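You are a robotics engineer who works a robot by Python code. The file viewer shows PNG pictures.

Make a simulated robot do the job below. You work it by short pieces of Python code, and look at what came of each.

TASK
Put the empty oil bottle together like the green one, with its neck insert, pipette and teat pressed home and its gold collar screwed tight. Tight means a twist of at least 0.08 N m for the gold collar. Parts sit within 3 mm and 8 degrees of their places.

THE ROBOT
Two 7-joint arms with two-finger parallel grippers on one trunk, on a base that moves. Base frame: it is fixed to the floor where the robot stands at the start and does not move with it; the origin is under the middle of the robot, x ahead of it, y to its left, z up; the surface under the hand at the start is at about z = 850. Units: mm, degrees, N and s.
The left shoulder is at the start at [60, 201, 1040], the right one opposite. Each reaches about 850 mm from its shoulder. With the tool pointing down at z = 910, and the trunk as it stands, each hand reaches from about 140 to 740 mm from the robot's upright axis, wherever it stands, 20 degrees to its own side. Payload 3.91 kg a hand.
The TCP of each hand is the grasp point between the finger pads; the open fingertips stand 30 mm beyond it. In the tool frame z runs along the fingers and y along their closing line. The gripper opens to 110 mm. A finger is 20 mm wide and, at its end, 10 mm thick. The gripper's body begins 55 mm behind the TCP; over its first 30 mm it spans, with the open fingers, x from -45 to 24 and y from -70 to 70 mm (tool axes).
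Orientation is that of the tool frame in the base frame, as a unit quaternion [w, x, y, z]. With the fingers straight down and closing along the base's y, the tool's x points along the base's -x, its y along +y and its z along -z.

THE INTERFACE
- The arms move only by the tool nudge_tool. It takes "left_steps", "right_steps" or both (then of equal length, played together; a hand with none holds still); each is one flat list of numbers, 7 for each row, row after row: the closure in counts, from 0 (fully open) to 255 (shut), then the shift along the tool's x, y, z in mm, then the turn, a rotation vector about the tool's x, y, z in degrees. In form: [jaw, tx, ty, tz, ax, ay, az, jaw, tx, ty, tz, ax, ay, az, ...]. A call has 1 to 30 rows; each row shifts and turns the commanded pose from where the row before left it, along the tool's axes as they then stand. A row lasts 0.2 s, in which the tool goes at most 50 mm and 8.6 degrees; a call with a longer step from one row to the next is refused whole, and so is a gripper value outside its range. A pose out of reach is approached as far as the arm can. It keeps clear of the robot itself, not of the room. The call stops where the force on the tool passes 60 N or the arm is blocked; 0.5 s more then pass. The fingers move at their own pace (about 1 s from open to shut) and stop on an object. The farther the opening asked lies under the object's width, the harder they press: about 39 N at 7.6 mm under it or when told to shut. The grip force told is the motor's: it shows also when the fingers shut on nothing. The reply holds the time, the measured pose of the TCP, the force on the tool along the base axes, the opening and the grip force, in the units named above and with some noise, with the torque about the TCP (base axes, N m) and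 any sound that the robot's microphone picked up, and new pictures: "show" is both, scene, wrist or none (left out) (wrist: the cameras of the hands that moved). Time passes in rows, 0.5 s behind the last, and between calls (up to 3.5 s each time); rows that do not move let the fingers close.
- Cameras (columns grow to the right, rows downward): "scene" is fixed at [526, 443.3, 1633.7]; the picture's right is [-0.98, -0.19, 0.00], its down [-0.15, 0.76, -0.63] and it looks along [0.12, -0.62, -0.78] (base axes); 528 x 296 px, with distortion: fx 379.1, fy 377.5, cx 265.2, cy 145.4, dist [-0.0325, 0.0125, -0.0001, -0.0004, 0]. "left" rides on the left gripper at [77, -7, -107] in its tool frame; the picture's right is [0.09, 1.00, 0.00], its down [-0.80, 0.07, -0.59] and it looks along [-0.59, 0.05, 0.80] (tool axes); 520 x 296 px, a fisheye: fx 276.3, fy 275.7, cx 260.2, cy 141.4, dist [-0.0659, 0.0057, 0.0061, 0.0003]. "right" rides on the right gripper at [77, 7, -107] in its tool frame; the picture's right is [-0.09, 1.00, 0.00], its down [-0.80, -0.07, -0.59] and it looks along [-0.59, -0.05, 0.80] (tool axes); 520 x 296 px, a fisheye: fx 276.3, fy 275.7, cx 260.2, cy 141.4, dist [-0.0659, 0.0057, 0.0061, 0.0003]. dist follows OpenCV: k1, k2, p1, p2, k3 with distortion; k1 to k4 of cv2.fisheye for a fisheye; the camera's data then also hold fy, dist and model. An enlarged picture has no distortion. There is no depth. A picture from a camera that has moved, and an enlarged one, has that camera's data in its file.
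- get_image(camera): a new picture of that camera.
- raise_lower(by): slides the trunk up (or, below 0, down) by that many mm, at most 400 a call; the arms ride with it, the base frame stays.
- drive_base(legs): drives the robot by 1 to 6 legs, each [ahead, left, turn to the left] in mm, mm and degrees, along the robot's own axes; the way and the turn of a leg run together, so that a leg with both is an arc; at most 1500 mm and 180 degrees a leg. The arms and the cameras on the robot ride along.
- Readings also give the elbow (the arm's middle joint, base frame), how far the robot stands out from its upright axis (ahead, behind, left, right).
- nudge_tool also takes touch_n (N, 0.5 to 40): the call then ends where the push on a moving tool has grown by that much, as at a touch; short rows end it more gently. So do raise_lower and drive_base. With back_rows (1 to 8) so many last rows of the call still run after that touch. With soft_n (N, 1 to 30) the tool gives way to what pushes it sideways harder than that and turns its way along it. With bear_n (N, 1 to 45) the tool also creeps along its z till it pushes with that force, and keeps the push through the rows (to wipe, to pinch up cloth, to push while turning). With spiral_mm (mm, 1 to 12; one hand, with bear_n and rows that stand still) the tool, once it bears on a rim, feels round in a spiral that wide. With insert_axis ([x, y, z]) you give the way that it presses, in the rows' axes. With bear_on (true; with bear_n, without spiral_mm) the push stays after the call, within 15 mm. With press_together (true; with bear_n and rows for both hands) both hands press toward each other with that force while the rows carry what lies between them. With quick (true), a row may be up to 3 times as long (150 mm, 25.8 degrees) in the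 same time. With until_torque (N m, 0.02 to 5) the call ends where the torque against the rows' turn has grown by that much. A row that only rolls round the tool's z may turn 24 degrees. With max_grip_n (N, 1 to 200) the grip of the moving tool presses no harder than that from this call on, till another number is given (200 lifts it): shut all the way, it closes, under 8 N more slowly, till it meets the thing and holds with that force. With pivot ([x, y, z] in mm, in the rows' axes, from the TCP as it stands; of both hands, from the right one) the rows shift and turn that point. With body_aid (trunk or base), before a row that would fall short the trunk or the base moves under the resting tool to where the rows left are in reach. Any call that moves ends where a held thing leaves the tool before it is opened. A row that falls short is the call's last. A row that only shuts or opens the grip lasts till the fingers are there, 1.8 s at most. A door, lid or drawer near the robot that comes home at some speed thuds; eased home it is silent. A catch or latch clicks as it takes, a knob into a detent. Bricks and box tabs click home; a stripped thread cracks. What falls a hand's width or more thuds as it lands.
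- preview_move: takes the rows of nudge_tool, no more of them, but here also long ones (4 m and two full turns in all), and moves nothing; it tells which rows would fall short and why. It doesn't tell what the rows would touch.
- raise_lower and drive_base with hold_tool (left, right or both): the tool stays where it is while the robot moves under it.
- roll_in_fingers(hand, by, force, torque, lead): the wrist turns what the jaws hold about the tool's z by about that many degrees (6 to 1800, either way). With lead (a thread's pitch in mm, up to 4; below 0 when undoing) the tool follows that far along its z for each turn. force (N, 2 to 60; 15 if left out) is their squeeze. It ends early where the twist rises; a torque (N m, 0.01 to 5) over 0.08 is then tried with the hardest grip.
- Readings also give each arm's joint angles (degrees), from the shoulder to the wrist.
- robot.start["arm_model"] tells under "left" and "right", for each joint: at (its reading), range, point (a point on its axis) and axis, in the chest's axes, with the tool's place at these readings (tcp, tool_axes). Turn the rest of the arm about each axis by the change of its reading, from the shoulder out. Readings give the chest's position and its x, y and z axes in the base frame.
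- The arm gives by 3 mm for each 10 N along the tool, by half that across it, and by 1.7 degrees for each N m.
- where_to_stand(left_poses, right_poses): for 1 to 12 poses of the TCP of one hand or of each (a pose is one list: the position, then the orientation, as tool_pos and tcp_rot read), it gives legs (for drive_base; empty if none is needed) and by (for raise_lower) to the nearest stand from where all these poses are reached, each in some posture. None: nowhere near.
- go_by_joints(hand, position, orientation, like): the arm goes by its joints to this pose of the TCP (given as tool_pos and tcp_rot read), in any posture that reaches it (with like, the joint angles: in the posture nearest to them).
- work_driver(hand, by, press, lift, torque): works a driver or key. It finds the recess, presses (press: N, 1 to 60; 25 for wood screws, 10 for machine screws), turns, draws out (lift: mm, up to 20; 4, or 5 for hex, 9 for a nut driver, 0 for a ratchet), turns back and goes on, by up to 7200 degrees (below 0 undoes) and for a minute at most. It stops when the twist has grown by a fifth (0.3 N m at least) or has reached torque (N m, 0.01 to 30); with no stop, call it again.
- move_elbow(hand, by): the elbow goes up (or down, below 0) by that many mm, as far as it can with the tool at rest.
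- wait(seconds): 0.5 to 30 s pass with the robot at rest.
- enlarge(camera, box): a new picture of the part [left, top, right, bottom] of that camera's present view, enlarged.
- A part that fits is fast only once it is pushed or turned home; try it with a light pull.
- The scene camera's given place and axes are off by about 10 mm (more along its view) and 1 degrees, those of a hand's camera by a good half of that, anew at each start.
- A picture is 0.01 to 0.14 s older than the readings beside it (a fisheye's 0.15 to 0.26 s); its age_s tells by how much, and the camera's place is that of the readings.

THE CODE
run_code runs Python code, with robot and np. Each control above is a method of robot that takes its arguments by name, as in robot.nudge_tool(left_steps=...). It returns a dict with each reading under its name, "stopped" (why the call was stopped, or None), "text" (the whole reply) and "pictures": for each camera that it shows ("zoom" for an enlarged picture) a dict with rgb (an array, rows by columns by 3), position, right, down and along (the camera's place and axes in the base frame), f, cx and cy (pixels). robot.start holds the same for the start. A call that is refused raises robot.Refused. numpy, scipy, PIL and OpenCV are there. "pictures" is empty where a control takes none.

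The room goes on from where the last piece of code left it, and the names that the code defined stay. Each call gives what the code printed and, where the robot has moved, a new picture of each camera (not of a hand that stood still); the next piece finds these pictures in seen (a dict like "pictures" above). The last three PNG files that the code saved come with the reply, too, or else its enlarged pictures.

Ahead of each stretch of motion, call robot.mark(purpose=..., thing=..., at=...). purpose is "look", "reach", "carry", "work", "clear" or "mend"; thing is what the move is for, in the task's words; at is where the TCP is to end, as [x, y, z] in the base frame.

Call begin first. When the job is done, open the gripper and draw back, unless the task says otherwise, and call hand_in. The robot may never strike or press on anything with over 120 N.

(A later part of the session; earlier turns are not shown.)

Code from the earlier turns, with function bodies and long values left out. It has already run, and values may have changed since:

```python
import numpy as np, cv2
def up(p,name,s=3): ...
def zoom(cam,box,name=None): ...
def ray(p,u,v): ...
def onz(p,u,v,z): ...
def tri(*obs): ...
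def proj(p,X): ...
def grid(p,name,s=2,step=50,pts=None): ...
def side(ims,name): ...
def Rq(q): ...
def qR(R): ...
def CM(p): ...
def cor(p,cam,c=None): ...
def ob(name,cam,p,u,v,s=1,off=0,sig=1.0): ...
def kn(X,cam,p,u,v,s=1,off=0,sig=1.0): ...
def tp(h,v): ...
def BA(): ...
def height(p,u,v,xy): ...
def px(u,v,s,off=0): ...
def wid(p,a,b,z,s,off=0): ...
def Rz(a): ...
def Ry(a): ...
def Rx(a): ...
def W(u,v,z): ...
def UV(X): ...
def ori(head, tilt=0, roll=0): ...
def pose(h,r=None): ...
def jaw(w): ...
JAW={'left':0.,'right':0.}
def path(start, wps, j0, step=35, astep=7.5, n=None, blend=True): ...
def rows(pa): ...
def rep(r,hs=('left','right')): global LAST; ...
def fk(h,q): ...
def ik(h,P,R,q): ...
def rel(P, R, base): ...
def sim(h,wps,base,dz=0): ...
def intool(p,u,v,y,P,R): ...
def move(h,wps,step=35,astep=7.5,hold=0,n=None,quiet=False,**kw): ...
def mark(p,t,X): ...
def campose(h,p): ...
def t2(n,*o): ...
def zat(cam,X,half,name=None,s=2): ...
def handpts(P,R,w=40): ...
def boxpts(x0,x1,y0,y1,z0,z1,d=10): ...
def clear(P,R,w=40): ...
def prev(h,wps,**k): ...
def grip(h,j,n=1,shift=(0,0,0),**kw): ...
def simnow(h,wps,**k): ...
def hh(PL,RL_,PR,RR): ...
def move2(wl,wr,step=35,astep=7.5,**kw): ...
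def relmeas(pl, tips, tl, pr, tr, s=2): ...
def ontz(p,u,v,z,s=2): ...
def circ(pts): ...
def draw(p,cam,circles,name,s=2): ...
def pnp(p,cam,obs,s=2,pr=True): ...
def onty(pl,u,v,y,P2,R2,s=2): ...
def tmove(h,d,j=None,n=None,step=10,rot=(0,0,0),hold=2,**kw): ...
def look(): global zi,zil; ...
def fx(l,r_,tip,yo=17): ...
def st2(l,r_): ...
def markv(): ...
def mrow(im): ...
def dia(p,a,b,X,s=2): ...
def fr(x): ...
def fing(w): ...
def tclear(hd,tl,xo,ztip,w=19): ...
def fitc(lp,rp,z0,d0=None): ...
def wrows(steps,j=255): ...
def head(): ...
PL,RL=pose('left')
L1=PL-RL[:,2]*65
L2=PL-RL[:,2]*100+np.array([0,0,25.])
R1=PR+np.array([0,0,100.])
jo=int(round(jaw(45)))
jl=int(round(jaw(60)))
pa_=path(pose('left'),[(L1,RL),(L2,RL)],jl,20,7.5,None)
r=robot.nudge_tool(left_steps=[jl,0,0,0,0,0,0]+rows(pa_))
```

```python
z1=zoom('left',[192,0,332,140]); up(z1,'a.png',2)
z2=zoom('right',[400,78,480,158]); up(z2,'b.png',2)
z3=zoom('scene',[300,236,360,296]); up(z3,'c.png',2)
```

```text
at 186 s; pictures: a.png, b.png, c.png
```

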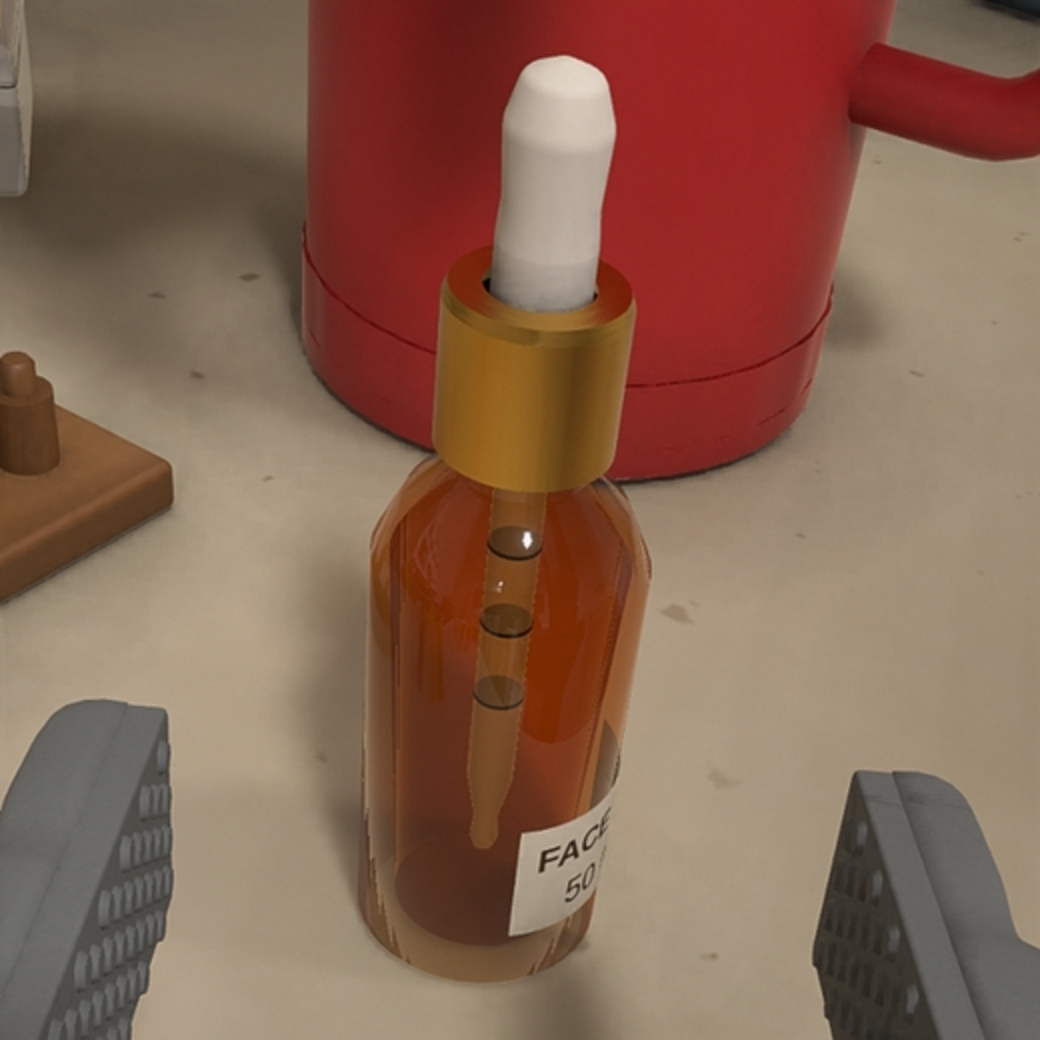

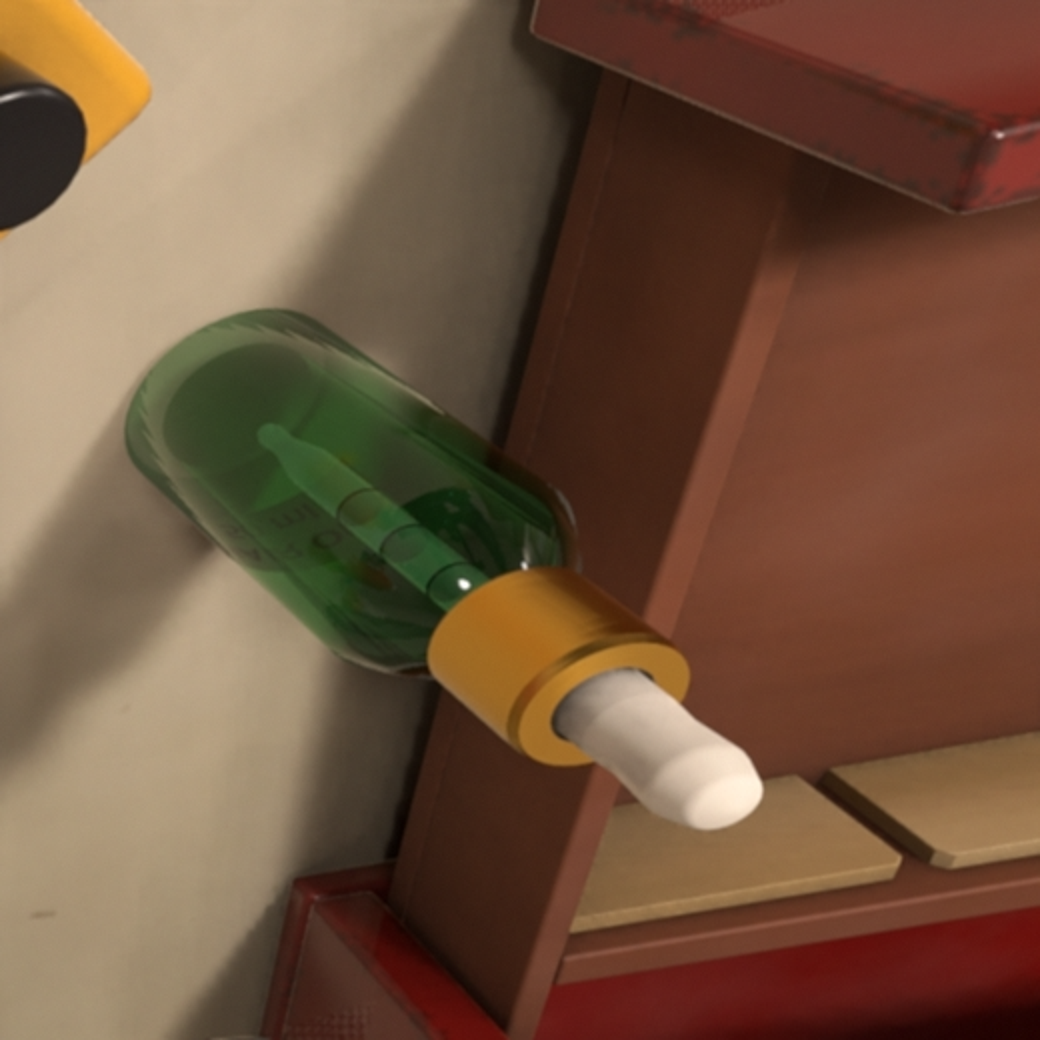

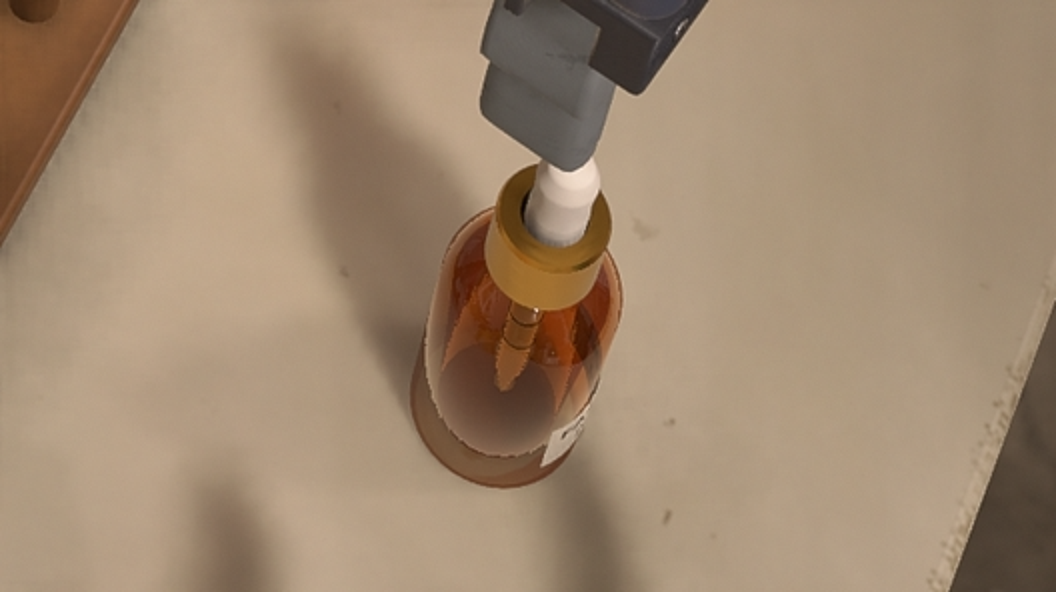

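Request:
hand_in()

```text
Handed in.
```

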